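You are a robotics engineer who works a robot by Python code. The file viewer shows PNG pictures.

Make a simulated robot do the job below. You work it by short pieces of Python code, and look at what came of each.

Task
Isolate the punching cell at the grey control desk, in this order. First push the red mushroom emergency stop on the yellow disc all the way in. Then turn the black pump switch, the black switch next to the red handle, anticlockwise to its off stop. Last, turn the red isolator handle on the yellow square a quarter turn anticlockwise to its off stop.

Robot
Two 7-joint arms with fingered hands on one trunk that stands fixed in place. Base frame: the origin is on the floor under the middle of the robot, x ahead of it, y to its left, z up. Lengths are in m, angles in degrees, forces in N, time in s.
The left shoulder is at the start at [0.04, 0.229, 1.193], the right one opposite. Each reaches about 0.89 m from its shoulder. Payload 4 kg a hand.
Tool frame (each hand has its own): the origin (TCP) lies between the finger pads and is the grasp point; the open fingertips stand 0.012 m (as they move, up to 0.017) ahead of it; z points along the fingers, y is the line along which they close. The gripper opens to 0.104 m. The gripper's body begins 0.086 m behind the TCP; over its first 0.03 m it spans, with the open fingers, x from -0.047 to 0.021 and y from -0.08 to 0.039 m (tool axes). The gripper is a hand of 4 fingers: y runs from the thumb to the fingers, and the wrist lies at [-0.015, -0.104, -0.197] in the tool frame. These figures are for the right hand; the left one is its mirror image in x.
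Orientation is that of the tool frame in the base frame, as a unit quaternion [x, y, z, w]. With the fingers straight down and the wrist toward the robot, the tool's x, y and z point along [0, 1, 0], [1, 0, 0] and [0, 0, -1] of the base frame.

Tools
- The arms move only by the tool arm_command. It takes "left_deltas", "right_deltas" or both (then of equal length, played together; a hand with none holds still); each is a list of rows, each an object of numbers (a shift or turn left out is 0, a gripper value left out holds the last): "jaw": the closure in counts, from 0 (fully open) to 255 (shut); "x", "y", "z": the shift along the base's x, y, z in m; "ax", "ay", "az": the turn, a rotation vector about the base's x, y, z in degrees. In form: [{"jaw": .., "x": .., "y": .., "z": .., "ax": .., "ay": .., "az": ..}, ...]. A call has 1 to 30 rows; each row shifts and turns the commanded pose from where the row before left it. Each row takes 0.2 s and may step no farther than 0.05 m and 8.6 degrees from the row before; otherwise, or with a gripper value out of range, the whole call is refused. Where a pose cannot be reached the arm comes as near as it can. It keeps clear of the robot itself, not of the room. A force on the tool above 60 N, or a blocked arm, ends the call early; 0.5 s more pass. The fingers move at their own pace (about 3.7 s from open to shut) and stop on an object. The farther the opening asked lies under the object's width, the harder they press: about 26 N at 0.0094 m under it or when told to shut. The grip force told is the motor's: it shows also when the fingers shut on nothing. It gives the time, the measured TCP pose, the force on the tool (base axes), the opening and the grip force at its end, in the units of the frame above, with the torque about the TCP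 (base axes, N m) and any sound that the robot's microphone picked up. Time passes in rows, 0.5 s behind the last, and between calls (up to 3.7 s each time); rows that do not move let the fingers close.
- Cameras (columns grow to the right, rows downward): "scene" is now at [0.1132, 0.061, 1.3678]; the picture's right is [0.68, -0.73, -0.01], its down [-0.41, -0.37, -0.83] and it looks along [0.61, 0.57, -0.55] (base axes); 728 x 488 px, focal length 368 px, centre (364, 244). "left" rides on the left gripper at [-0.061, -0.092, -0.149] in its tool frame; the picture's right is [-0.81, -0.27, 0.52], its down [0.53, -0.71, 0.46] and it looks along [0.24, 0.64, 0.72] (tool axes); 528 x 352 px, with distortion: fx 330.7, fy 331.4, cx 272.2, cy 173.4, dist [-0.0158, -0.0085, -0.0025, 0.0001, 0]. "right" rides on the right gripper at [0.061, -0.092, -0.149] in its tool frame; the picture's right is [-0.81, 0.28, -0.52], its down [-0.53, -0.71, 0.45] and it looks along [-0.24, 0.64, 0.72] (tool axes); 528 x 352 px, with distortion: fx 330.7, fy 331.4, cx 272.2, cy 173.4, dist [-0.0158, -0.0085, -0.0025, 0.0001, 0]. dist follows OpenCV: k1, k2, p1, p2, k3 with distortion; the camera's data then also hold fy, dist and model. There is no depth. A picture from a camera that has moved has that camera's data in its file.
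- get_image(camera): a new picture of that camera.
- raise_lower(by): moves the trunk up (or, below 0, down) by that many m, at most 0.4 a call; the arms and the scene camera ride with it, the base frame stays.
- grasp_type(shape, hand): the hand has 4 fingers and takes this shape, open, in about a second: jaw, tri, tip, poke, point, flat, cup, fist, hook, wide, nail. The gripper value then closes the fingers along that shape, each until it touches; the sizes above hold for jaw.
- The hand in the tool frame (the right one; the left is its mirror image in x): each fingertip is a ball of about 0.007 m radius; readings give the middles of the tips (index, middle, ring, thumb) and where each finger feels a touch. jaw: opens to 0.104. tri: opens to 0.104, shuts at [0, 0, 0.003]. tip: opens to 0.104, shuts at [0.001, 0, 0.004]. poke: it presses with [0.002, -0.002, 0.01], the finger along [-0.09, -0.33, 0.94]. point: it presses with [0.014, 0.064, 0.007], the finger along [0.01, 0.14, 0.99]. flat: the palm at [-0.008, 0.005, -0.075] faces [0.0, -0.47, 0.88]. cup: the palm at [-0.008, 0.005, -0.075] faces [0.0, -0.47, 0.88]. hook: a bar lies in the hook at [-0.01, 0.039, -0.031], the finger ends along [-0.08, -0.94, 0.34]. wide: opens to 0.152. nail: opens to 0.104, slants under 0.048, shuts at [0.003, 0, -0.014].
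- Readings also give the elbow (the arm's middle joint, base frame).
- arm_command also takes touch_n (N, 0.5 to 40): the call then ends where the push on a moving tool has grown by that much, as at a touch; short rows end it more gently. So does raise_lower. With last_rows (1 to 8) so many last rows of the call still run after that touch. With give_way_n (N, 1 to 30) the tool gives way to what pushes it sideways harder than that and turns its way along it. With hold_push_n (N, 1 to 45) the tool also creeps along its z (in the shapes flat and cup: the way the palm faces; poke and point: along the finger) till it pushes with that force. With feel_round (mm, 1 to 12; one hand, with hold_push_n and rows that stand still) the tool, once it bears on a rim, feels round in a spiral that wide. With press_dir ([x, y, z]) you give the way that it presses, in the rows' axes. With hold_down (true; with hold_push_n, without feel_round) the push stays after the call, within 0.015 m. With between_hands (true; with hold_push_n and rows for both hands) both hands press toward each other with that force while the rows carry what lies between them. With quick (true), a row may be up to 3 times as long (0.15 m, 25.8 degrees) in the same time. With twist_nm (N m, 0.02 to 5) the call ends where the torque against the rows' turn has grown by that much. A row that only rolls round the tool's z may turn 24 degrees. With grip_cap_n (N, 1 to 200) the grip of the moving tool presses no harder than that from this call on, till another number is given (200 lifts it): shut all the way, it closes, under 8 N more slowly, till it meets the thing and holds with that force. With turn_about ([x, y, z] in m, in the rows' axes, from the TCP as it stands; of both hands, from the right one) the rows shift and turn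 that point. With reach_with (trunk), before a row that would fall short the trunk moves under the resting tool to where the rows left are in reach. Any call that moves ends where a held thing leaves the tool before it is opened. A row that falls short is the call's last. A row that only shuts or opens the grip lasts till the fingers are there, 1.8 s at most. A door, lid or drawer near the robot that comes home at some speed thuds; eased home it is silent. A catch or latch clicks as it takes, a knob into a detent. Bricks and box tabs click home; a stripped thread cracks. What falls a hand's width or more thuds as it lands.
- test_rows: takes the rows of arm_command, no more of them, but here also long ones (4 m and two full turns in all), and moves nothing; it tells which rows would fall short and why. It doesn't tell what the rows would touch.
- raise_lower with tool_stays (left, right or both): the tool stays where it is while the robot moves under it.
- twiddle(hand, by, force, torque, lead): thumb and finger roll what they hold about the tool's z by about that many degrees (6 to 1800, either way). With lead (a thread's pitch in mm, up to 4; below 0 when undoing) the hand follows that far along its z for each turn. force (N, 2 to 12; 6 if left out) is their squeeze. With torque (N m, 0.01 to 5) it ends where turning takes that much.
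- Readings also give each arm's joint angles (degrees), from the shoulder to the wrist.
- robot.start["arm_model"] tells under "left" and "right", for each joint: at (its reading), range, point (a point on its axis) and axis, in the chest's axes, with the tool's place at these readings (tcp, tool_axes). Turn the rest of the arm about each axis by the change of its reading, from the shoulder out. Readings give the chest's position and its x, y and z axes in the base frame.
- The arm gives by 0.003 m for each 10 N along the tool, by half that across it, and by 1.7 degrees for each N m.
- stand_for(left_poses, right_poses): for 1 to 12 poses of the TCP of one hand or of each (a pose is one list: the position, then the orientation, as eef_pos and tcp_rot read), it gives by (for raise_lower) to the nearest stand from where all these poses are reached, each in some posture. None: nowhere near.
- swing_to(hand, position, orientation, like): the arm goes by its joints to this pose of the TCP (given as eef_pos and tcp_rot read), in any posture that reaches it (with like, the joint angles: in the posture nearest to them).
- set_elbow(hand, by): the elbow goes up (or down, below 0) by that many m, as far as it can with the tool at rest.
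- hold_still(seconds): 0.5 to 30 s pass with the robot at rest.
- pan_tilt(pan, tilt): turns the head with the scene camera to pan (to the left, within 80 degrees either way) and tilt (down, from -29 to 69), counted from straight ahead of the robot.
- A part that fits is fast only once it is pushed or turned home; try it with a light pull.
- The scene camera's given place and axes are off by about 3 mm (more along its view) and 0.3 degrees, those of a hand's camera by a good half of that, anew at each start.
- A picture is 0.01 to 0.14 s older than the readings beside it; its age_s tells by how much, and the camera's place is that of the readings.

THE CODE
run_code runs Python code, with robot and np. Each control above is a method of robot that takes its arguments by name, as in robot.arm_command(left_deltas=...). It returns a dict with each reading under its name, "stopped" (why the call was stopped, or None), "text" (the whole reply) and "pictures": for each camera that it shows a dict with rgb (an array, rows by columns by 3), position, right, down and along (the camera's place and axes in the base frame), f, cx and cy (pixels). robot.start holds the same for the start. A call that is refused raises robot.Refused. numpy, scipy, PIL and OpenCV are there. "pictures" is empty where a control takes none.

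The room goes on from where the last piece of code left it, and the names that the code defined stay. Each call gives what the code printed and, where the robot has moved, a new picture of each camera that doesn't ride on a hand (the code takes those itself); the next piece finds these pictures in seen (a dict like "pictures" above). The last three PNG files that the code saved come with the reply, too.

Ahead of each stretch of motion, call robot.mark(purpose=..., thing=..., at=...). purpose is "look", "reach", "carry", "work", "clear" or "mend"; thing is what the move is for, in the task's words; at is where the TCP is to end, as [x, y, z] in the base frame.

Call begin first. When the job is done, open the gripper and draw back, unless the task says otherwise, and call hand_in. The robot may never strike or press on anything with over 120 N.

Request:
begin()

```text
The code runs in /workdir/runs/start0.
t: 0.0
left_eef_pos: [0.34, 0.4847, 1.2695]
left_tcp_rot: [0.706, 0.708, -0.001, 0.0]
left_force: [0.2, 0.0, 0.8]
left_torque: [-0.01, 0.01, -0.04]
left_grip_width: 0.1037
left_grasp_force: 0.0
left_shape: jaw
left_fingertips: [[-0.0064, 0.0579, 0.0032], [0.0103, 0.0591, 0.0042], [0.0274, 0.0601, 0.0], [-0.0003, -0.0592, 0.0024]]
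left_joint angles: [55.5, 108.6, -13.0, 110.7, 108.6, -88.9, 15.8]
left_elbow: [-0.0309, 0.5593, 1.2771]
right_eef_pos: [0.3802, 0.0555, 1.2859]
right_tcp_rot: [0.707, 0.707, 0.0, 0.0]
right_force: [0.5, 0.7, 0.0]
right_torque: [0.02, -0.01, -0.06]
right_grip_width: 0.104
right_grasp_force: 0.1
right_shape: jaw
right_fingertips: [[0.0053, 0.0583, 0.0033], [-0.0104, 0.0591, 0.0043], [-0.0281, 0.0591, -0.0005], [-0.0006, -0.0588, 0.002]]
right_joint angles: [138.1, 12.5, -84.0, 104.3, -78.1, 95.5, -87.1]
right_elbow: [0.2671, -0.276, 1.4494]
trunk travel left (down, up): [-0.398, 0.109]
chest position: [0.0165, 0.001, 1.1925]
chest axes: [[0.9999, 0.0, -0.0132], [0.0, 1.0, 0.0], [0.0132, 0.0, 0.9999]]
head pan, tilt: [43.1, 33.0]
at 0 s; pictures: scene
```

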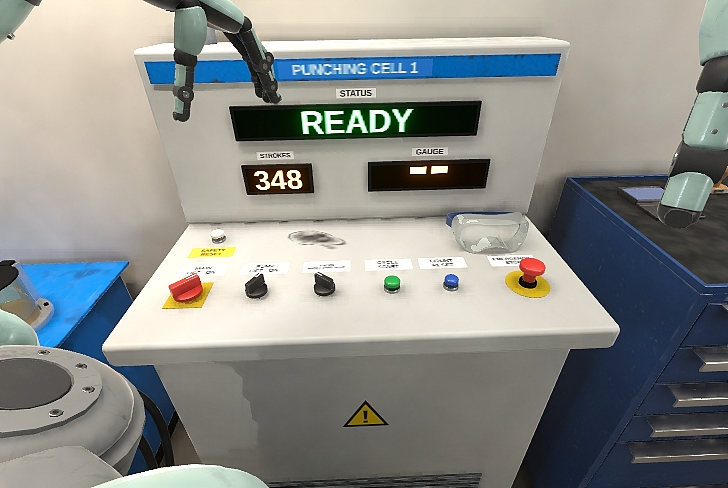

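```python
from PIL import Image
import json
print(robot.start.keys())
print(robot.start['arm_model'])
P={}
for c in ['scene','left','right']:
    r=robot.get_image(camera=c)
    p=r['pictures'][c]; P[c]=p
    print(c,{k:v for k,v in p.items() if k!='rgb'})
Image.fromarray(P['left']['rgb']).resize((1056,704),Image.LANCZOS).save('l.png')
Image.fromarray(P['right']['rgb']).resize((1056,704),Image.LANCZOS).save('r.png')
Image.fromarray(P['scene']['rgb'][190:380,90:640]).resize((1650,570),Image.LANCZOS).save('s.png')
```

```text
dict_keys(['stopped', 'text', 't', 'left_eef_pos', 'left_tcp_rot', 'left_force', 'left_torque', 'left_grip_width', 'left_grasp_force', 'left_shape', 'left_fingertips', 'left_joint angles', 'left_elbow', 'right_eef_pos', 'right_tcp_rot', 'right_force', 'right_torque', 'right_grip_width', 'right_grasp_force', 'right_shape', 'right_fingertips', 'right_joint angles', 'right_elbow', 'trunk travel left (down, up)', 'chest position', 'chest axes', 'head pan, tilt', 'pictures', 'arm_model'])
{'left': {'at': [55.5, 108.57, -12.97, 110.71, 108.64, -88.94, 15.8], 'range': [[-66.0, 170.0], [-23.0, 147.0], [-147.0, 147.0], [2.0, 144.0], [-164.0, 164.0], [-115.0, 115.0], [-172.0, 172.0]], 'point': [[0.0242, 0.1579, 0.0007], [0.0242, 0.2288, 0.0007], [-0.0032, 0.3268, 0.019], [-0.0452, 0.5576, 0.0827], [0.0323, 0.5582, 0.1543], [0.1965, 0.5007, 0.2798], [0.2307, 0.5006, 0.2367]], 'axis': [[0.0, -1.0, 0.0], [0.5555, 0.0, 0.8315], [0.2649, -0.9479, -0.177], [0.6435, 0.3104, -0.6997], [-0.7654, 0.2683, -0.5849], [-0.2115, -0.9633, -0.1652], [-0.6218, 0.0022, 0.7831]], 'slides': [False, False, False, False, False, False, False], 'tcp': [0.3059, 0.485, 0.0853], 'tool_axes': [[-0.0018, 1.0, -0.0043], [0.9997, 0.0019, 0.0253], [0.0253, -0.0042, -0.9997]]}, 'right': {'at':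 [138.07, 12.52, -84.0, 104.31, -78.15, 95.47, -87.08], 'range': [[-66.0, 170.0], [-23.0, 147.0], [-147.0, 147.0], [2.0, 144.0], [-164.0, 164.0], [-115.0, 115.0], [-172.0, 172.0]], 'point': [[0.0242, -0.158, 0.0007], [0.0242, -0.229, 0.0007], [0.0906, -0.2514, 0.0766], [0.2475, -0.2741, 0.2609], [0.2571, -0.1729, 0.2886], [0.2362, 0.0404, 0.2977], [0.2705, 0.0404, 0.2546]], 'axis': [[0.0, -1.0, 0.0], [0.7527, 0.0, -0.6583], [0.6427, -0.2169, 0.7348], [-0.7635, -0.1021, 0.6377], [-0.0975, 0.9943, 0.0424], [-0.7816, -0.0501, -0.6218], [0.6226, -0.0015, -0.7825]], 'slides': [False, False, False, False, False, False, False], 'tcp': [0.3458, 0.0551, 0.1032], 'tool_axes': [[0.0016, 1.0, -0.0007], [0.9997, -0.0016, 0.0263], [0.0263, -0.0007, -0.9997]]}}
scene {'position': array([0.1132, 0.061 , 1.3678]), 'right': array([ 0.6832, -0.7301, -0.009 ]), 'down': array([-0.4082, -0.3717, -0.8338]), 'along': array([ 0.6054,  0.5734, -0.552 ]), 'f': 368.1, 'cx': 364.0, 'cy': 244.0, 'age_s': 0.048}
left {'position': array([0.249 , 0.4251, 1.4171]), 'right': array([-0.2756, -0.8132, -0.5126]), 'down': array([-0.7148,  0.53  , -0.4563]), 'along': array([ 0.6427,  0.2406, -0.7273]), 'f': 330.7, 'cx': 272.2, 'cy': 173.4, 'fy': 331.4, 'dist': array([-0.0158, -0.0085, -0.0025,  0.0001,  0.    ]), 'model': 'radial', 'age_s': 0.041}
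right {'position': array([0.2874, 0.1166, 1.4347]), 'right': array([ 0.2719, -0.8109,  0.5182]), 'down': array([-0.7149, -0.5307, -0.4552]), 'along': array([ 0.6441, -0.2467, -0.724 ]), 'f': 330.7, 'cx': 272.2, 'cy': 173.4, 'fy': 331.4, 'dist': array([-0.0158, -0.0085, -0.0025,  0.0001,  0.    ]), 'model': 'radial', 'age_s': 0.027}
at 0 s; pictures: l.png, r.png, s.png
```

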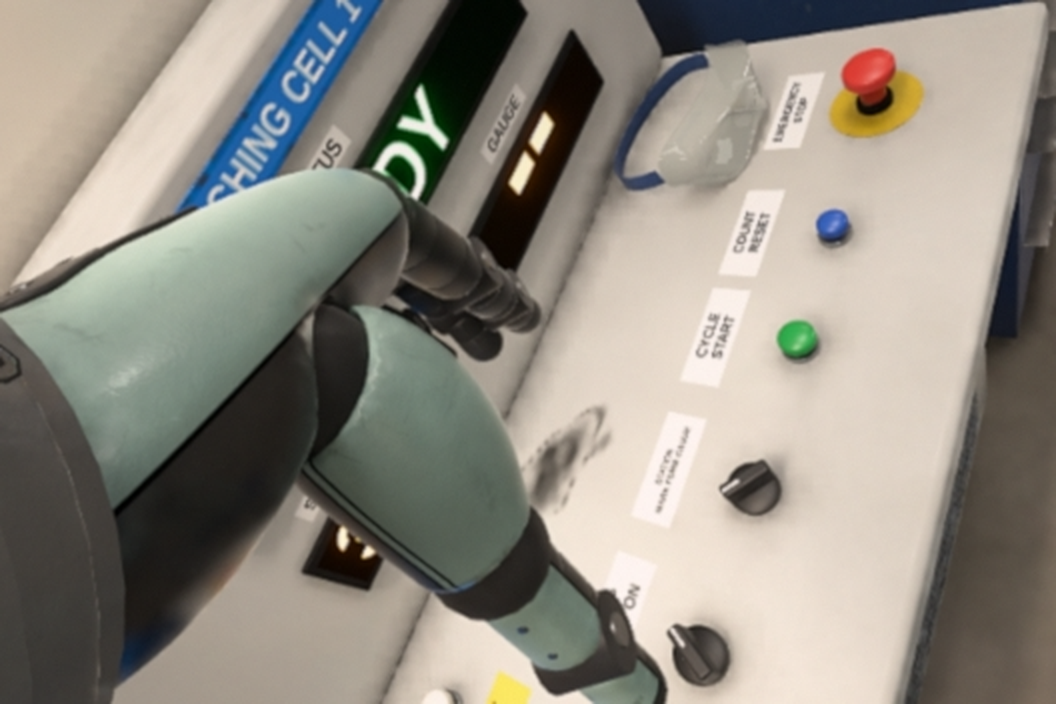

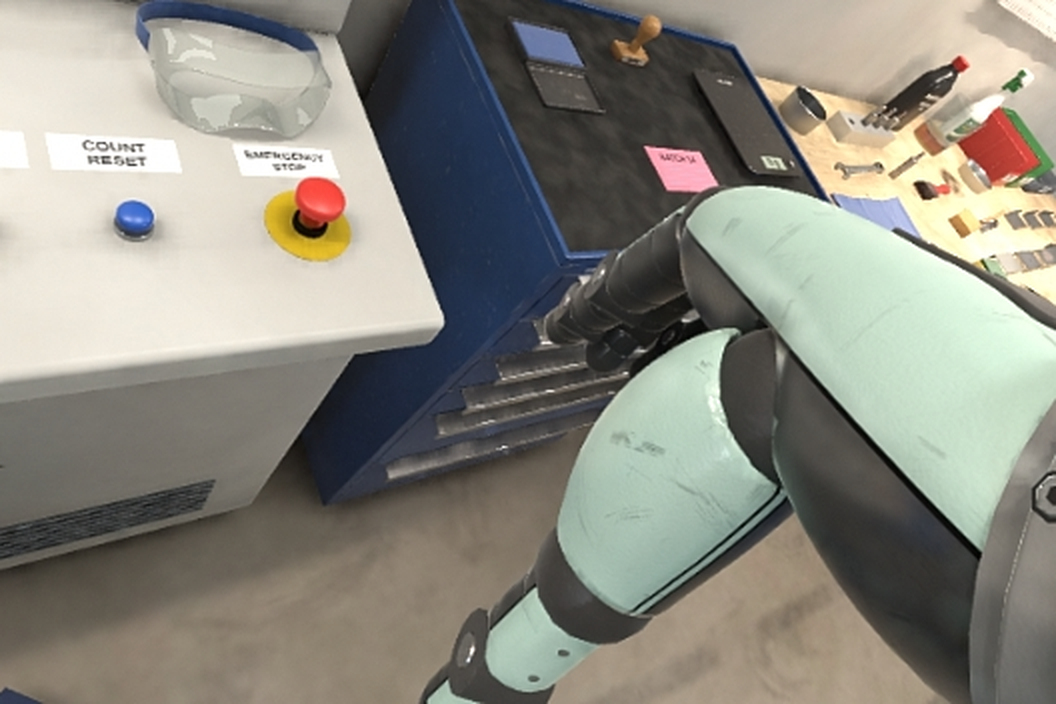

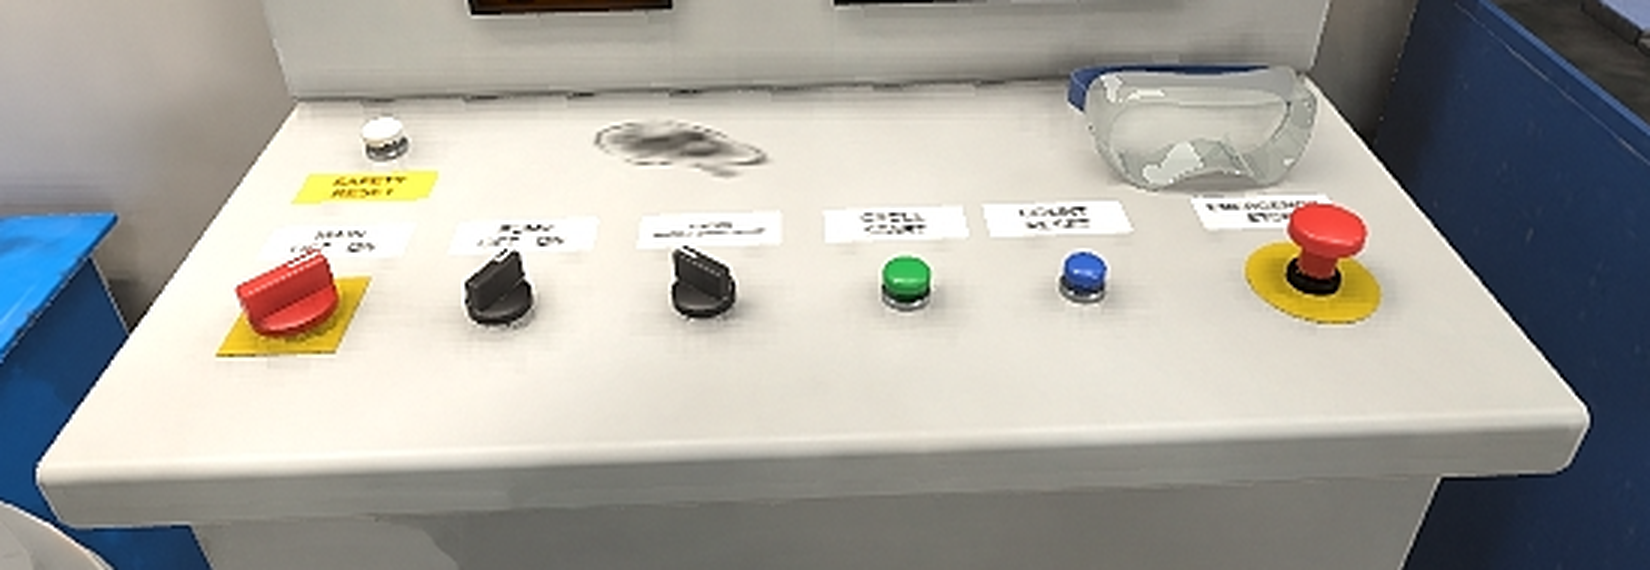

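```python
import cv2
from scipy.spatial.transform import Rotation as R
def ray(p,u,v):
    K=np.array([[p['f'],0,p['cx']],[0,p.get('fy',p['f']),p['cy']],[0,0,1]])
    d=np.array(p.get('dist',np.zeros(5)),float)
    x,y=cv2.undistortPoints(np.array([[[u,v]]],float),K,d)[0,0]
    w=x*np.array(p['right'])+y*np.array(p['down'])+np.array(p['along'])
    return np.array(p['position']),w/np.linalg.norm(w)
def proj(p,X):
    X=np.atleast_2d(X)-p['position']
    M=np.array([p['right'],p['down'],p['along']])
    K=np.array([[p['f'],0,p['cx']],[0,p.get('fy',p['f']),p['cy']],[0,0,1]])
    d=np.array(p.get('dist',np.zeros(5)),float)
    return cv2.projectPoints((X@M.T).astype(float),np.zeros(3),np.zeros(3),K,d)[0][:,0]
def tri(obs):
    A=np.zeros((3,3));b=np.zeros(3);rs=[ray(*o) for o in obs]
    for o,d in rs:
        M=np.eye(3)-np.outer(d,d);A+=M;b+=M@o
    X=np.linalg.solve(A,b)
    return X,[float(np.linalg.norm(np.cross(X-o,d))) for o,d in rs]
def crop(p,u0,v0,u1,v1,s,grid=10):
    im=np.array(Image.fromarray(p['rgb'][v0:v1,u0:u1]).resize(((u1-u0)*s,(v1-v0)*s),Image.BICUBIC))
    for u in range((u0//grid+1)*grid,u1,grid):
        x=int((u-u0+.5)*s);cv2.line(im,(x,0),(x,8),(255,0,255),1);cv2.putText(im,str(u),(x-12,20),0,0.38,(255,0,255),1)
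    for v in range((v0//grid+1)*grid,v1,grid):
        y=int((v-v0+.5)*s);cv2.line(im,(0,y),(8,y),(255,0,255),1);cv2.putText(im,str(v),(10,y+4),0,0.38,(255,0,255),1)
    return im
np.set_printoptions(precision=4,suppress=True)
S,L,Rr=P['scene'],P['left'],P['right']
def s3(x,y): return (S,90+x/3-.33,190+y/3-.33)
def l2(x,y): return (L,x/2-.25,y/2-.25)
def r2(x,y): return (Rr,x/2-.25,y/2-.25)
F={'estop top':[s3(1329,224),l2(868,67),r2(321,197)],
'disc':[s3(1313,282),l2(876,103),r2(307,226)],
'blue':[s3(1084,265),l2(833,224),r2(134,214)],
'green':[s3(906,268),l2(797,338)],
'count TL':[s3(984,204),l2(719,276),r2(45,132)],
'count TR':[s3(1122,201),l2(748,191),r2(176,140)],
'count BR':[s3(1133,233),l2(784,190),r2(183,173)],
'count BL':[s3(990,237),l2(755,276),r2(52,167)],
'cycle TL':[s3(823,209),l2(681,381)],
'cycle BL':[s3(826,242),l2(718,387)],
'stat TL':[s3(642,214),l2(632,517)],
'stat BL':[s3(636,248),l2(670,529)],
'stat TR':[s3(781,211),l2(669,411)],
'stat BR':[s3(781,244),l2(706,418)],
'pump TR':[s3(599,216),l2(619,550)],
'pump BR':[s3(594,250),l2(656,563)],
'pump mark':[s3(503,257),l2(680,637)],
'stat mark':[s3(688,254),l2(732,488)],
'corner':[s3(1585,408),l2(1045,5),r2(441,318)],
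}
X={}
for k,o in F.items():
    X[k],e=tri(o);print(k,X[k],np.array(e))
Image.fromarray(crop(S,155,255,285,320,10)).save('s.png')
Image.fromarray(crop(L,300,210,420,352,6)).save('l.png')
```

```text
estop top [0.7099 0.2055 0.9669] [0.0009 0.0026 0.0027]
disc [0.7093 0.2053 0.9231] [0.0005 0.0032 0.0027]
blue [0.6076 0.308  0.9406] [0.0013 0.0015 0.0014]
green [0.5303 0.3857 0.9432] [0.0015 0.0015]
count TL [0.6415 0.4068 0.9216] [0.0012 0.0013 0.0006]
count TR [0.7115 0.3394 0.9194] [0.0013 0.0019 0.0013]
count BR [0.685  0.3148 0.9196] [0.0021 0.0034 0.002 ]
count BL [0.6171 0.382  0.9211] [0.0033 0.0036 0.0007]
cycle TL [0.5625 0.4837 0.9236] [0.0029 0.0029]
cycle BL [0.5398 0.4593 0.9209] [0.0033 0.0033]
stat TL [0.4752 0.5719 0.9225] [0.0029 0.0029]
stat BL [0.4511 0.5476 0.9202] [0.0037 0.0037]
stat TR [0.5436 0.5054 0.9215] [0.0033 0.0033]
stat BR [0.5201 0.4809 0.9196] [0.0041 0.0041]
pump TR [0.4556 0.5933 0.9212] [0.0036 0.0036]
pump BR [0.4334 0.57   0.9169] [0.0039 0.0039]
pump mark [0.3668 0.5642 0.9528] [0.0042 0.0042]
stat mark [0.4437 0.4848 0.9522] [0.0027 0.0027]
corner [0.6996 0.054  0.9241] [0.0016 0.0011 0.0006]
at 0 s; pictures: s.png, l.png
```

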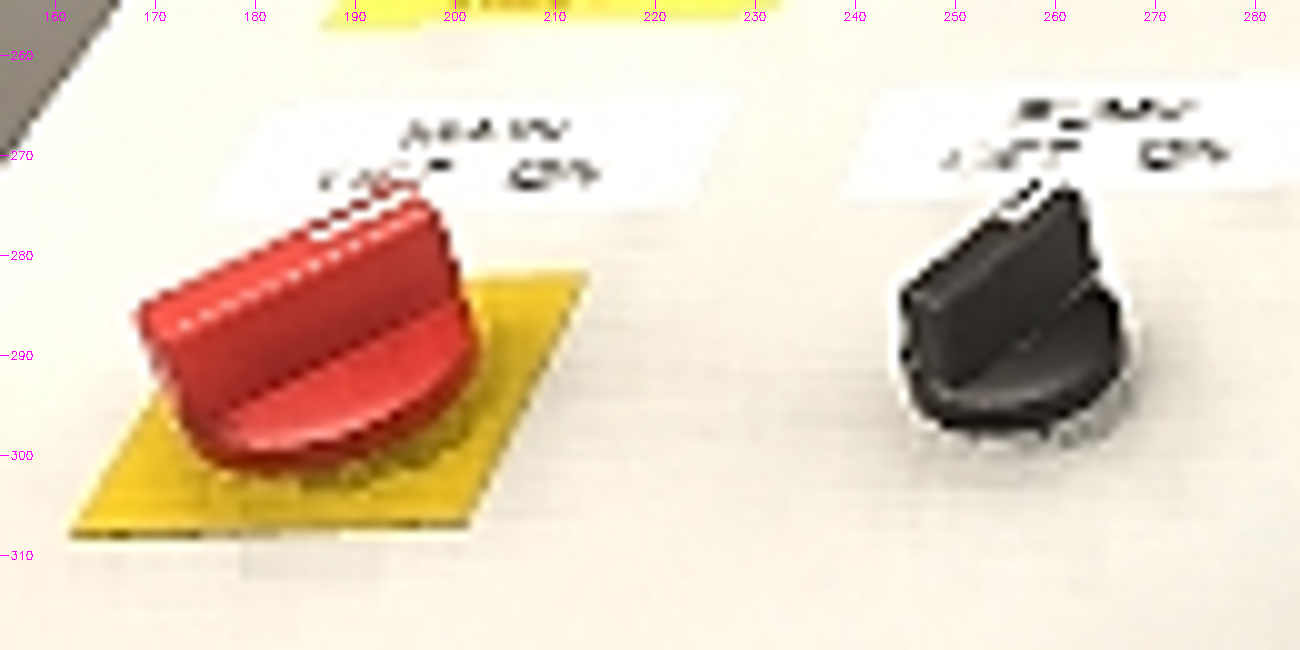

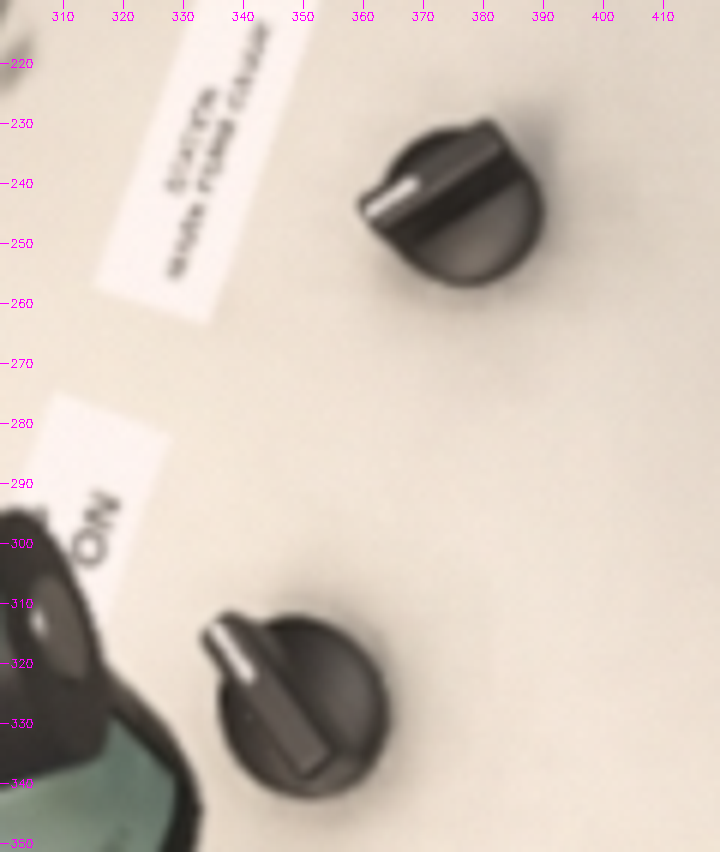

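```python
def onz(p,u,v,z):
    o,d=ray(p,u,v);return o+d*(z-o[2])/d[2]
def rect(p,c,z,half=0.05,n=400):
    xs=np.linspace(half,-half,n)
    XX,YY=np.meshgrid(c[0]+xs,c[1]+xs,indexing='ij')
    uv=proj(p,np.c_[XX.ravel(),YY.ravel(),np.full(n*n,z)]).reshape(n,n,2).astype(np.float32)
    im=cv2.remap(p['rgb'],uv[...,0],uv[...,1],cv2.INTER_CUBIC)
    for k in np.arange(-half,half+1e-6,0.01):
        q=int(round((half-k)/(2*half)*(n-1)))
        cv2.line(im,(q,n//2-3),(q,n//2+3),(0,255,255),1);cv2.line(im,(n//2-3,q),(n//2+3,q),(0,255,255),1)
    return im
for n,(u,v) in {'sq BL':(161,308),'sq BR':(201.3,307),'sq TR':(213.6,281.5),'desk FL':(102,346),'desk BL':(189.5,223.5),'desk BR':(527,214),'desk FR':(618,326)}.items(): print(n,onz(S,u,v,0.922))
print('pump ends')
print(tri([(S,260.3,273.3),(L,335.3,313.6)]),tri([(S,246.2,284.5),(L,352.4,336.7)]))
for z in (0.953,0.957,0.961): print(z,onz(S,196.3,273.8,z),onz(S,169.8,286.6,z))
Image.fromarray(np.vstack([np.hstack([rect(S,(0.355,0.563),0.953),rect(L,(0.355,0.563),0.953),rect(S,(0.27,0.65),0.957)]),
 np.hstack([rect(S,(0.355,0.563),0.935),rect(L,(0.355,0.563),0.935),rect(S,(0.27,0.65),0.922)])])).save('s.png')
Image.fromarray(np.vstack([np.hstack([rect(p,(0.7095,0.2055),z) for p in (S,L,Rr)]) for z in (0.962,0.922)])).save('l.png')
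```

```text
sq BL [0.2148 0.6481 0.922 ]
sq BR [0.2639 0.5983 0.922 ]
sq TR [0.3136 0.648  0.922 ]
desk FL [0.1167 0.6293 0.922 ]
desk BL [0.3838 0.8971 0.922 ]
desk BR [0.973  0.3171 0.922 ]
desk FR [0.704  0.0531 0.922 ]
pump ends
(array([0.3754, 0.5684, 0.9504]), [0.004228037547119172, 0.004228037547119079]) (array([0.3398, 0.5583, 0.951 ]), [0.004276277409819251, 0.0042762774098192265])
0.953 [0.2892 0.6514 0.953 ] [0.2406 0.6509 0.953 ]
0.957 [0.2875 0.6457 0.957 ] [0.2394 0.6453 0.957 ]
0.961 [0.2858 0.64   0.961 ] [0.2381 0.6396 0.961 ]
at 0 s; pictures: s.png, l.png
```

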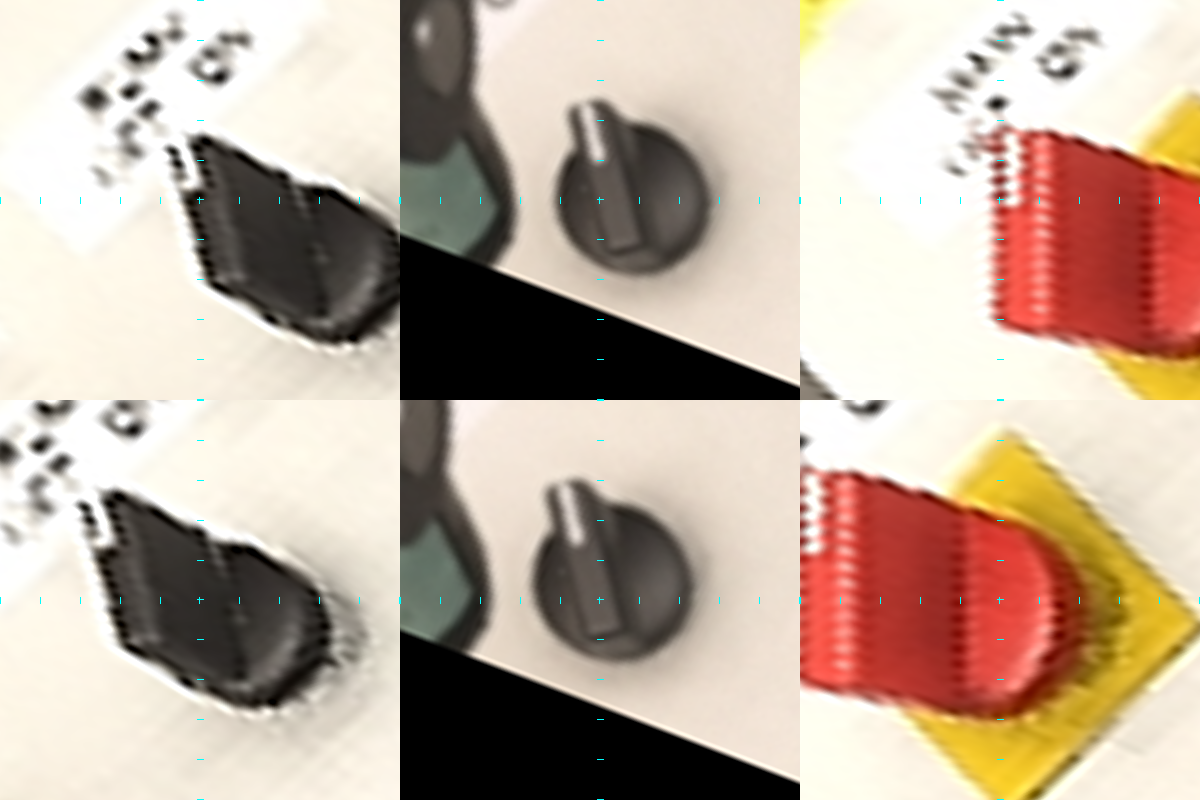

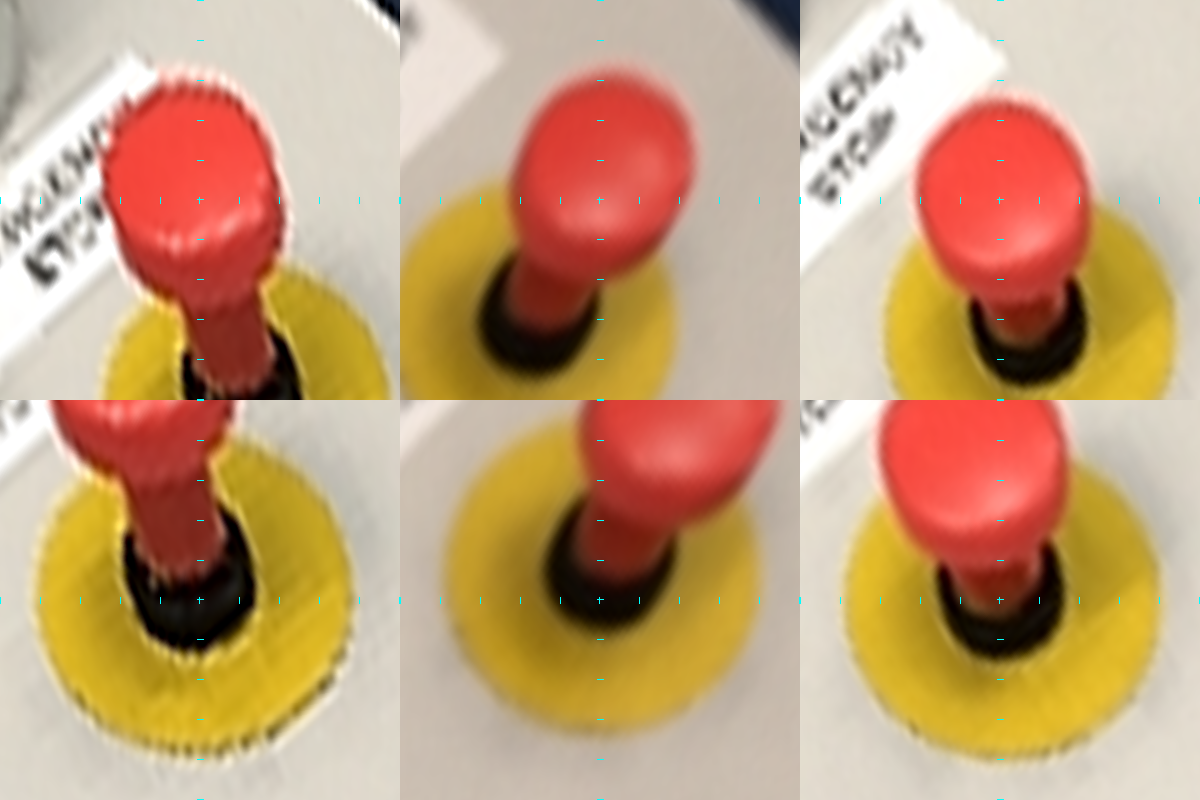

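```python
R0=R.from_matrix(np.array([[0,1,0],[1,0,0],[0,0,-1]]).T)
def yaw(a): return R.from_euler('z',a,degrees=True)*R0
def row(d,rv=(0,0,0),jaw=None):
    r=dict(x=float(d[0]),y=float(d[1]),z=float(d[2]),ax=float(rv[0]),ay=float(rv[1]),az=float(rv[2]))
    if jaw is not None: r['jaw']=float(jaw)
    return r
def rows_through(p0,r0,poses):
    out=[]
    for p,r in poses:
        out.append(row(np.array(p)-p0,(r*r0.inv()).as_rotvec(degrees=True)));p0=np.array(p);r0=r
    return out
st=robot.start
p0=np.array(st['left_eef_pos']);r0=R.from_quat(st['left_tcp_rot'])
print('goggles',onz(*s3(1140,189),0.922),onz(*s3(1280,186),0.922),tri([s3(1290,70),l2(742,42),r2(328,66)]))
E=np.array([0.710,0.2055,0.967])
seq=[((0.71,0.2055,1.02),yaw(-30)),((0.71,0.2055,0.955),yaw(-30)),((0.71,0.2055,1.04),yaw(-30)),
((0.354,0.562,1.02),yaw(-75)),((0.354,0.562,0.945),yaw(-75)),((0.354,0.562,0.945),yaw(-15)),((0.354,0.562,0.945),yaw(15)),((0.354,0.562,1.0),yaw(-15)),
((0.264,0.648,1.0),yaw(-90)),((0.264,0.648,0.947),yaw(-90)),((0.264,0.648,0.947),yaw(5)),((0.264,0.648,1.1),yaw(5))]
print(robot.test_rows(left_deltas=rows_through(p0,r0,seq))['text'])
```

```text
goggles [0.728  0.3366 0.922 ] [0.7974 0.266  0.922 ] (array([0.8007, 0.2724, 1.0083]), [0.007385959328468944, 0.005232955248856854, 0.009532318143910982])
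every row is in reach
left fingertips at the last pose, as now bent (base frame): [[0.32, 0.648, 1.097], [0.32, 0.665, 1.096], [0.319, 0.682, 1.1], [0.203, 0.643, 1.098]]
at 0 s; pictures: scene
```

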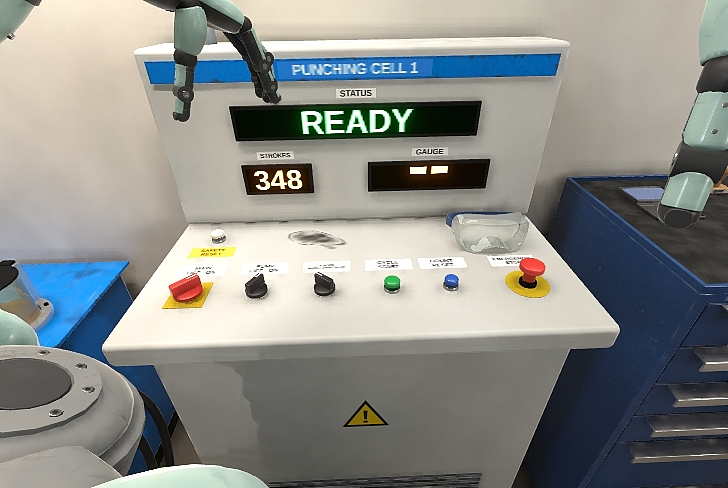

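```python
def show(r):
    print('stopped:',r['stopped']);print('\n'.join(l for l in r['text'].split('\n') if not l.startswith('right_') and not l.startswith('head')))
def ease(n):
    t=np.arange(1,n+1)/n;return 0.5-0.5*np.cos(np.pi*t)
def path(p0,r0,p1,r1,via=None,vmax=0.04,wmax=7.5,jaw=None,nmin=2):
    p0=np.array(p0,float);p1=np.array(p1,float);rv=(r1*r0.inv()).as_rotvec(degrees=True)
    pts=[p0]+[np.array(v,float) for v in (via or [])]+[p1]
    def bez(s):
        q=list(pts)
        while len(q)>1:q=[a*(1-s)+b*s for a,b in zip(q,q[1:])]
        return q[0]
    for n in range(nmin,31):
        s=np.r_[0,ease(n)];Q=np.array([bez(a) for a in s]);D=np.diff(Q,axis=0)
        if np.linalg.norm(D,axis=1).max()<=vmax and np.diff(s).max()*np.linalg.norm(rv)<=wmax:break
    return [row(d,rv*ds,jaw) for d,ds in zip(D,np.diff(s))]
def pose(r): return np.array(r['left_eef_pos']),R.from_quat(r['left_tcp_rot'])
def snap(c): return robot.get_image(camera=c)['pictures'][c]
Re=yaw(-30)
tgt=E+[0,0,0.03]-Re.apply([-0.002,-0.002,0.01])
robot.mark(purpose='reach',thing='red mushroom emergency stop',at=tgt.tolist())
r=robot.grasp_type(shape='poke',hand='left');show(r)
r=robot.arm_command(left_deltas=path(*pose(r),tgt,Re,via=[(0.66,0.245,1.17)]));show(r)
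L1=snap('left');S1=snap('scene');R1=snap('right')
Image.fromarray(L1['rgb']).resize((1056,704),Image.LANCZOS).save('l.png')
Image.fromarray(R1['rgb']).resize((1056,704),Image.LANCZOS).save('r.png')
```

```text
stopped: None
t: 1.6
left_eef_pos: [0.3399, 0.4849, 1.2697]
left_tcp_rot: [0.706, 0.708, -0.001, 0.001]
left_force: [-0.4, -0.2, 0.5]
left_torque: [-0.01, -0.02, 0.04]
left_grip_width: 0.0
left_grasp_force: 0.0
left_shape: poke
left_fingertips: [[-0.0013, 0.0074, 0.004], [0.0092, -0.0035, -0.0448], [0.0248, -0.0087, -0.0526], [-0.0112, 0.0013, -0.0375]]
left_joint angles: [55.6, 108.3, -12.8, 110.6, 108.5, -89.3, 15.9]
left_elbow: [-0.0251, 0.5585, 1.2737]
trunk travel left (down, up): [-0.398, 0.109]
chest position: [0.0164, 0.0009, 1.1926]
chest axes: [[0.9999, 0.0, -0.0132], [0.0, 1.0, 0.0], [0.0132, 0.0, 0.9999]]
stopped: None
t: 9.0
left_eef_pos: [0.711, 0.2052, 1.007]
left_tcp_rot: [0.867, 0.498, 0.0, -0.002]
left_force: [-0.5, 0.6, 0.5]
left_torque: [0.0, 0.02, 0.0]
left_grip_width: 0.0
left_grasp_force: 0.0
left_shape: poke
left_fingertips: [[-0.0025, 0.0008, 0.0034], [0.0093, -0.004, -0.0462], [0.0249, -0.0077, -0.0546], [-0.0059, -0.0025, -0.0412]]
left_joint angles: [73.4, 33.0, -54.9, 70.9, 67.3, -71.1, -0.6]
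left_elbow: [0.3329, 0.397, 1.1242]
left joints allow a turn about the tool's z of: [40.0, -110.0]
trunk travel left (down, up): [-0.398, 0.109]
chest position: [0.0169, 0.0009, 1.1923]
chest axes: [[0.9999, 0.0, -0.0136], [0.0, 1.0, 0.0], [0.0136, 0.0, 0.9999]]
at 9 s; pictures: scene, l.png, r.png
```

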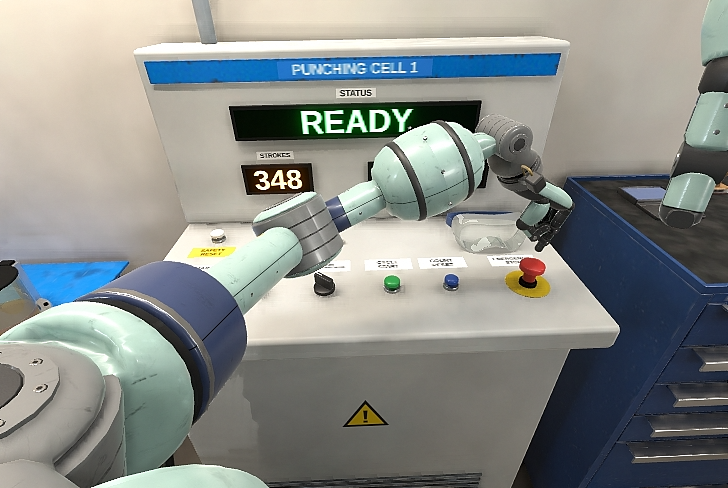

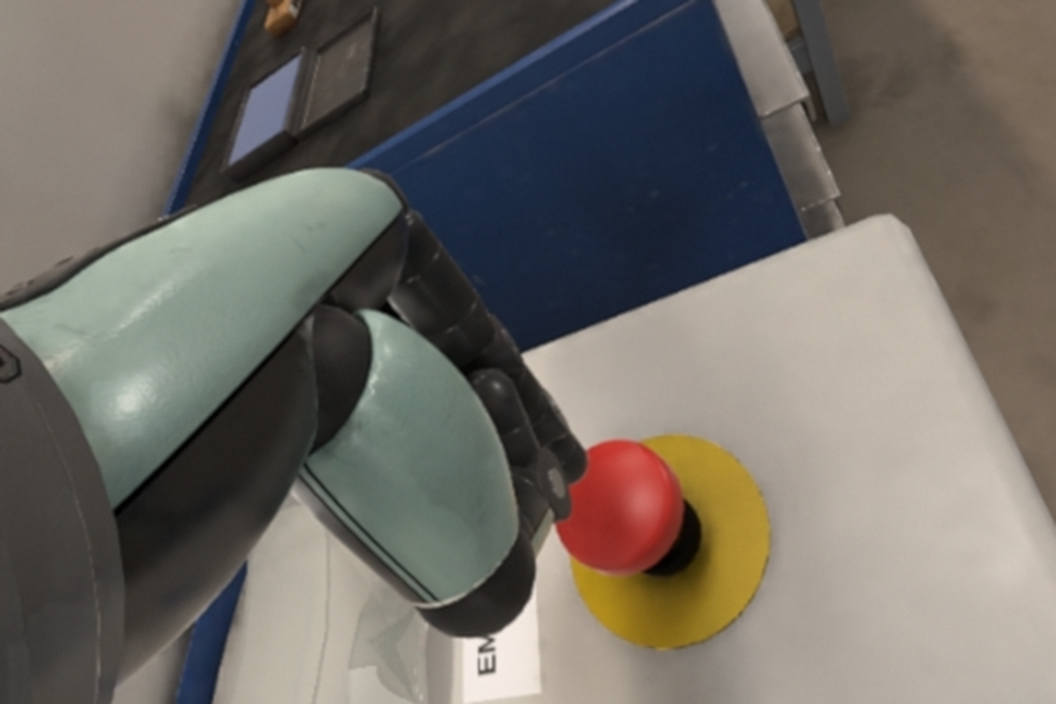

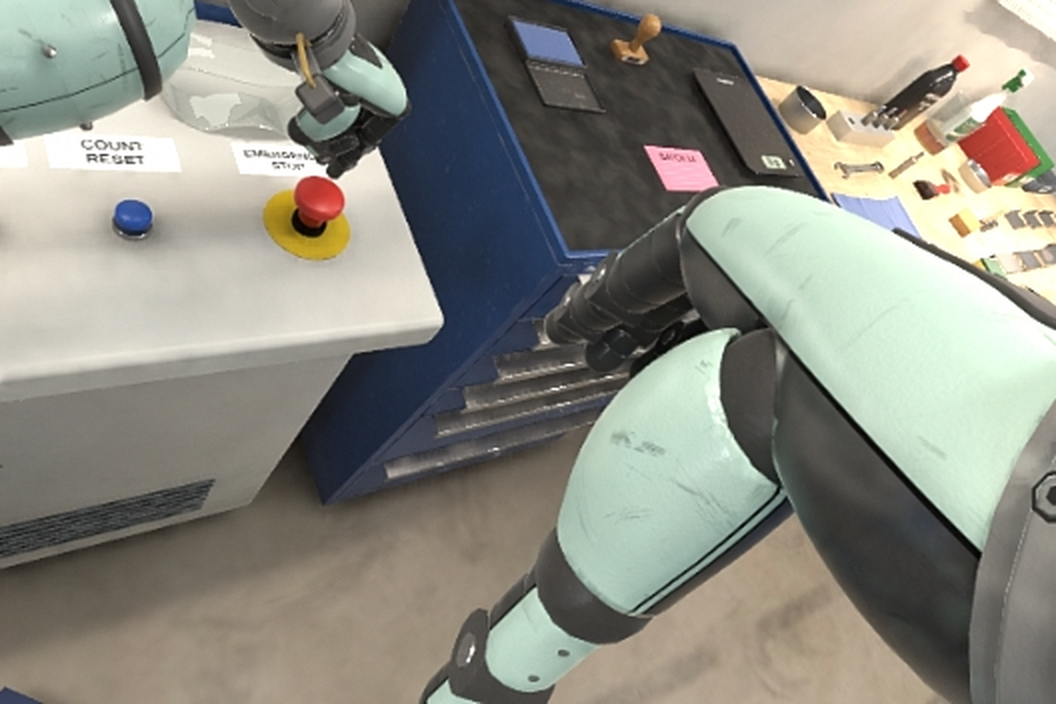

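```python
print(onz(L1,619/2,507/2,0.962),onz(L1,670/2,541/2,0.922))
print(tri([(L1,619/2-.25,507/2-.25),(R1,320/2-.25,199/2-.25),s3(1328,230)]))
p,q=pose(r);tip=p+q.apply(r['left_fingertips'][0]);print(tip,proj(L1,tip)*2,proj(R1,tip)*2,proj(S1,tip))
Image.fromarray(np.hstack([rect(L1,(0.710,0.2055),z) for z in (0.962,0.922)])).save('l.png')
```

```text
[0.7131 0.2019 0.962 ] [0.7109 0.2023 0.922 ]
(array([0.7113, 0.2037, 0.9613]), [0.0028332048031877123, 0.002153989091100955, 0.002558374102345346])
[0.7104 0.2026 1.0036] [[558.8388 472.6323]] [[334.4186 166.6832]] [[540.0124 247.9497]]
at 9 s; pictures: l.png
```

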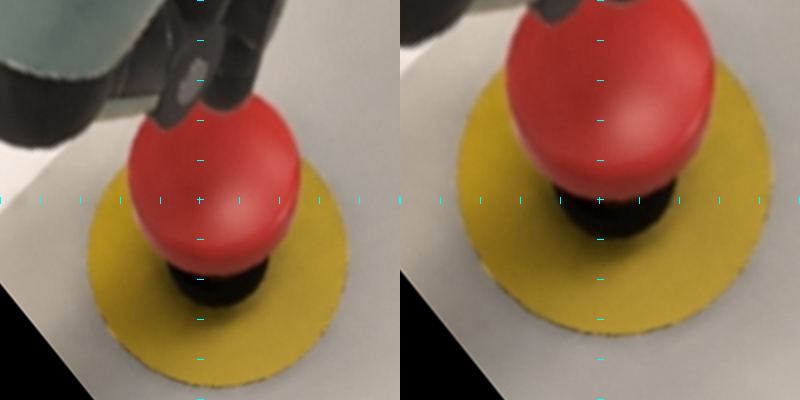

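```python
robot.mark(purpose='work',thing='red mushroom emergency stop',at=[0.712,0.2052,0.958])
r=robot.arm_command(left_deltas=[row((0.0002,0,-0.005))]*5+[row((0,0,-0.002))]*7,touch_n=3);show(r)
r=robot.arm_command(left_deltas=[row((0,0,-0.002))]*14,touch_n=30);show(r)
L2=snap('left');R2=snap('right')
Image.fromarray(L2['rgb']).resize((1056,704),Image.LANCZOS).save('l.png')
Image.fromarray(np.hstack([crop(R1,120,60,200,140,7),crop(R2,120,60,200,140,7)])).save('r.png')
```

```text
stopped: stopped in row 8 (left hand): the force on the tool changed by as much as was asked; the commanded pose now lies on the row's line, as far along as the tool got
t: 11.1
left_eef_pos: [0.7109, 0.2045, 0.9815]
left_tcp_rot: [0.867, 0.498, -0.001, -0.002]
left_force: [0.1, 0.1, 1.2]
left_torque: [0.0, -0.01, 0.01]
left_grip_width: 0.0
left_grasp_force: 0.0
left_shape: poke
left_fingertips: [[-0.0017, -0.0001, 0.0032], [0.0093, -0.004, -0.0462], [0.0249, -0.0077, -0.0546], [-0.0059, -0.0025, -0.0412]]
left_touch: [[-0.0058, 0.0038, 0.0114], -, -, -]
left_joint angles: [70.9, 33.0, -55.0, 70.5, 66.3, -68.8, -1.3]
left_elbow: [0.3343, 0.3974, 1.11]
left joints allow a turn about the tool's z of: [40.0, -110.0]
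trunk travel left (down, up): [-0.398, 0.109]
chest position: [0.017, 0.0009, 1.1922]
chest axes: [[0.9999, 0.0, -0.0137], [0.0, 1.0, 0.0], [0.0137, 0.0, 0.9999]]
stopped in row 8 (left hand): the force on the tool changed by as much as was asked; the commanded pose now lies on the row's line, as far along as the tool got
stopped: None
t: 14.3
left_eef_pos: [0.7148, 0.2059, 0.9705]
left_tcp_rot: [0.866, 0.499, 0.006, 0.009]
left_force: [2.6, 1.5, 24.5]
left_torque: [-0.12, -0.03, 0.03]
left_grip_width: 0.0
left_grasp_force: 0.0
left_shape: poke
left_fingertips: [[-0.0017, -0.0003, 0.0035], [0.0093, -0.004, -0.0462], [0.0249, -0.0077, -0.0546], [-0.0059, -0.0025, -0.0412]]
left_touch: [[-0.005, 0.0024, 0.0097], -, -, -]
left_joint angles: [69.3, 32.9, -54.5, 70.0, 65.7, -66.3, -2.1]
left_elbow: [0.3277, 0.3956, 1.0994]
left joints allow a turn about the tool's z of: [40.0, -110.0]
trunk travel left (down, up): [-0.398, 0.109]
chest position: [0.0135, -0.0005, 1.1923]
chest axes: [[0.9999, 0.0, -0.0109], [0.0, 1.0, 0.0006], [0.0109, -0.0006, 0.9999]]
heard: click
at 14 s; pictures: scene, l.png, r.png
```

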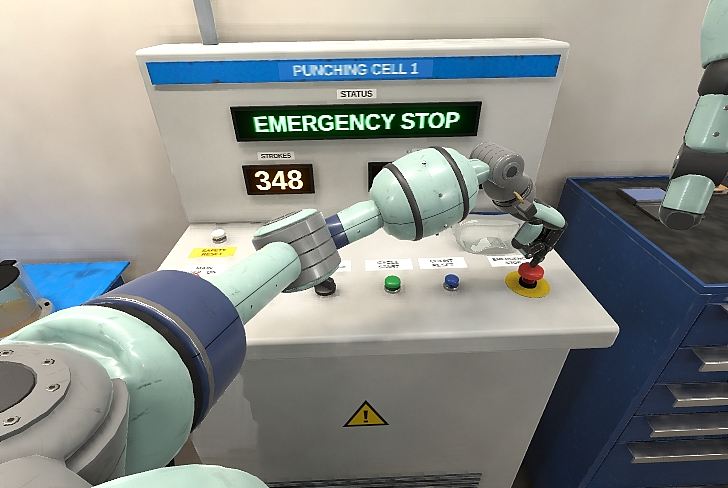

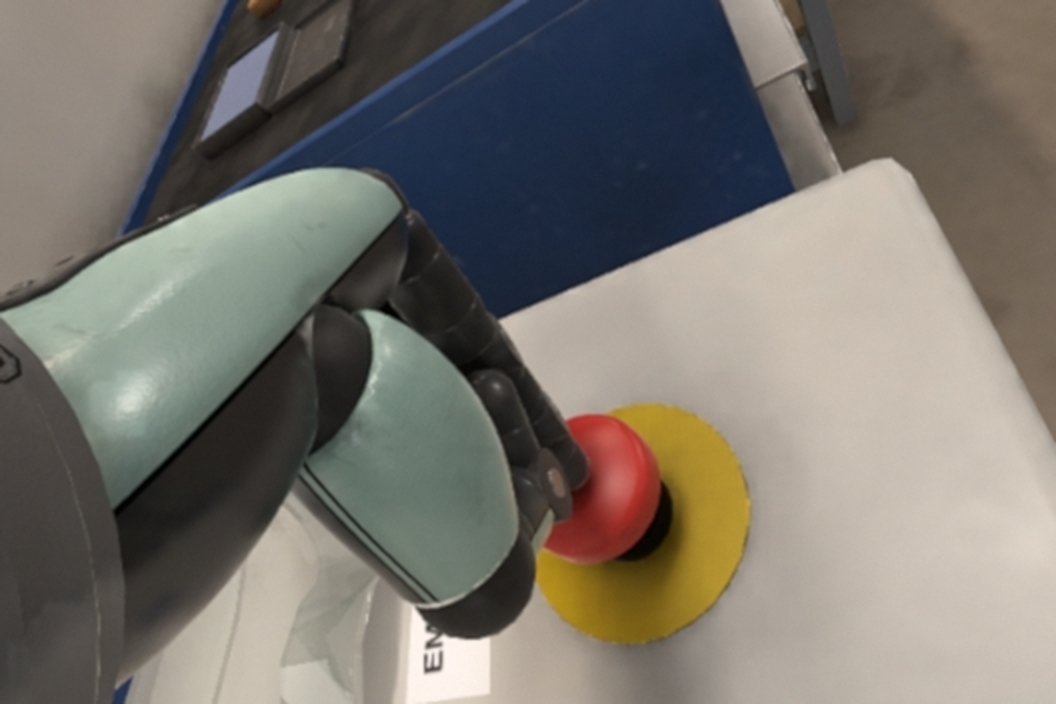

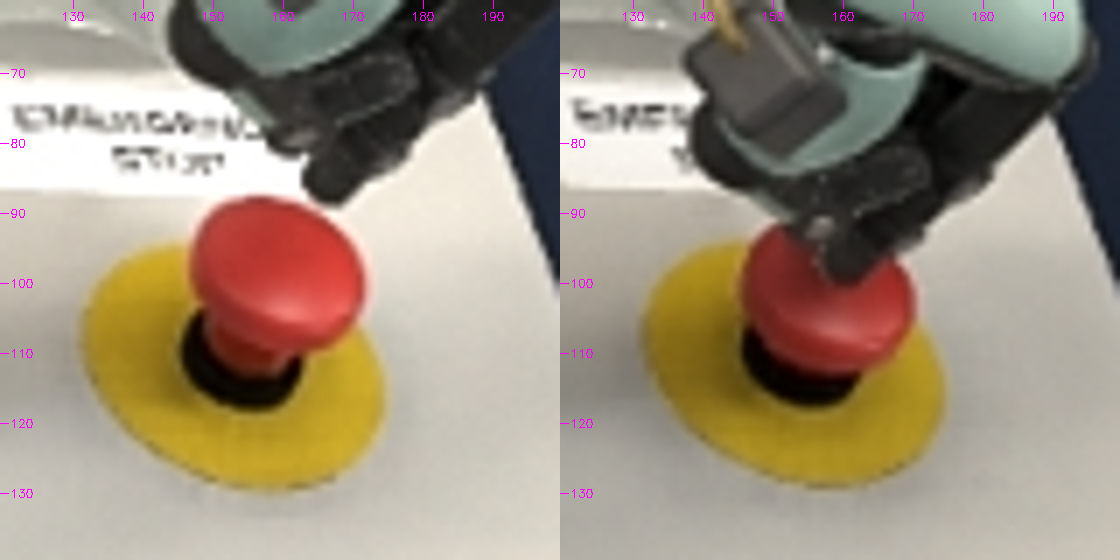

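```python
r=robot.arm_command(left_deltas=[row((0,0,-0.002))]*3,touch_n=10);show(r)
R3=snap('right')
Image.fromarray(np.hstack([crop(R2,120,60,200,140,7),crop(R3,120,60,200,140,7)])).save('r.png')
```

```text
stopped: None
t: 15.4
left_eef_pos: [0.7153, 0.2057, 0.97]
left_tcp_rot: [0.866, 0.5, 0.009, 0.013]
left_force: [5.1, 3.6, 32.6]
left_torque: [-0.14, -0.02, 0.03]
left_grip_width: 0.0
left_grasp_force: 0.1
left_shape: poke
left_fingertips: [[-0.0035, -0.0022, 0.0027], [0.0093, -0.004, -0.0462], [0.0249, -0.0077, -0.0546], [-0.0057, -0.0041, -0.041]]
left_touch: [[-0.0052, 0.0, 0.0106], -, -, -]
left_joint angles: [69.1, 32.8, -54.4, 69.9, 65.5, -65.8, -2.1]
left_elbow: [0.3279, 0.395, 1.0992]
left joints allow a turn about the tool's z of: [40.0, -110.0]
trunk travel left (down, up): [-0.398, 0.109]
chest position: [0.0131, -0.001, 1.1922]
chest axes: [[0.9999, 0.0, -0.0101], [0.0, 1.0, 0.0005], [0.0101, -0.0005, 0.9999]]
at 15 s; pictures: scene, r.png
```

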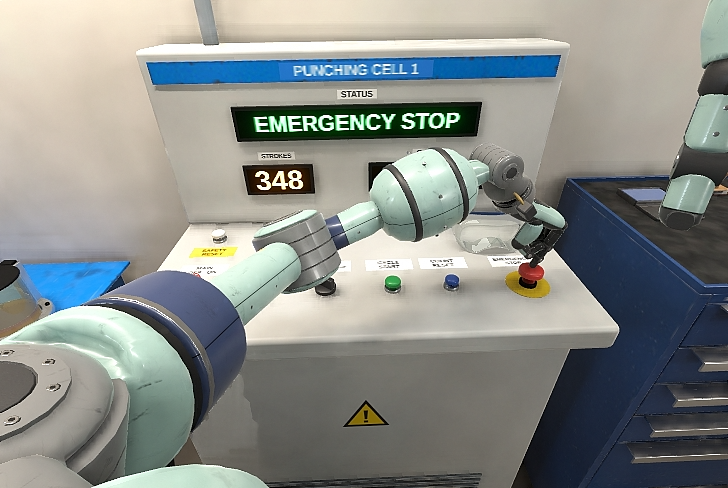

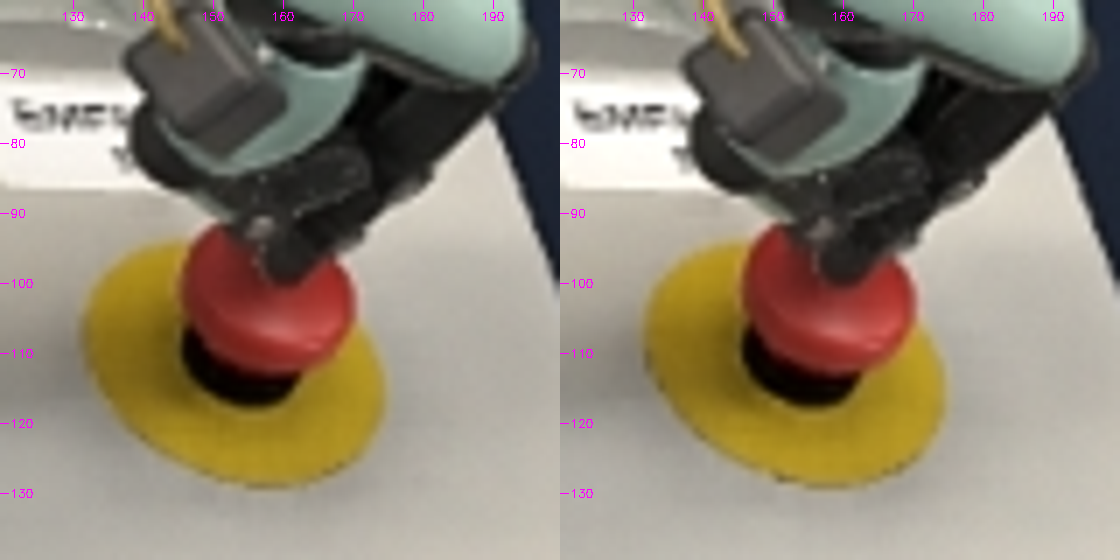

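```python
robot.mark(purpose='clear',thing='red mushroom emergency stop',at=[0.711,0.205,1.03])
r=robot.arm_command(left_deltas=[row((0,0,d)) for d in (0.01,0.02,0.025,0.02,0.008)]);show(r)
PU=np.array([0.356,0.562,0.951]);Rp=yaw(-75)
tgt=np.r_[PU[:2],0.995]-Rp.apply([0.007,0,0])
robot.mark(purpose='reach',thing='black pump switch',at=tgt.tolist())
r=robot.grasp_type(shape='jaw',hand='left')
r=robot.arm_command(left_deltas=path(*pose(r),tgt,Rp,via=[(0.42,0.495,1.07)],vmax=0.045,jaw=170));show(r)
L4=snap('left');R4=snap('right');S4=snap('scene')
Image.fromarray(L4['rgb']).resize((1056,704),Image.LANCZOS).save('l.png')
Image.fromarray(np.hstack([crop(R1,120,60,200,140,7),crop(R4,120,60,200,140,7)])).save('r.png')
```

```text
stopped: None
t: 16.9
left_eef_pos: [0.7123, 0.2068, 1.0289]
left_tcp_rot: [0.867, 0.499, -0.001, -0.001]
left_force: [0.0, 0.0, 0.7]
left_torque: [-0.02, 0.0, 0.01]
left_grip_width: 0.0
left_grasp_force: 0.0
left_shape: poke
left_fingertips: [[-0.002, 0.002, 0.0026], [0.0093, -0.004, -0.0462], [0.0249, -0.0077, -0.0546], [-0.0055, -0.0028, -0.0417]]
left_joint angles: [74.9, 32.2, -53.0, 69.9, 67.1, -73.9, -1.3]
left_elbow: [0.3383, 0.3918, 1.1302]
left joints allow a turn about the tool's z of: [40.0, -110.0]
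trunk travel left (down, up): [-0.398, 0.109]
chest position: [0.0161, -0.0002, 1.1912]
chest axes: [[0.9999, 0.0, -0.0139], [0.0, 1.0, -0.0001], [0.0139, 0.0001, 0.9999]]
stopped: None
t: 22.9
left_eef_pos: [0.3477, 0.5601, 0.9966]
left_tcp_rot: [0.991, 0.134, -0.002, 0.002]
left_force: [0.1, -0.8, 0.1]
left_torque: [0.0, 0.01, 0.0]
left_grip_width: 0.0346
left_grasp_force: 0.0
left_shape: jaw
left_fingertips: [[-0.0067, 0.024, 0.0042], [0.0106, 0.0235, 0.0044], [0.0274, 0.0248, 0.0012], [-0.0002, -0.0238, 0.0026]]
left_joint angles: [40.5, 102.4, -51.3, 87.6, 138.0, -80.0, -93.6]
left_elbow: [0.02, 0.5685, 1.2436]
left joints allow a turn about the tool's z of: [40.0, -100.0]
trunk travel left (down, up): [-0.398, 0.109]
chest position: [0.0151, 0.0004, 1.1929]
chest axes: [[0.9999, 0.0, -0.0132], [0.0, 1.0, 0.0], [0.0132, 0.0, 0.9999]]
at 23 s; pictures: scene, l.png, r.png
```

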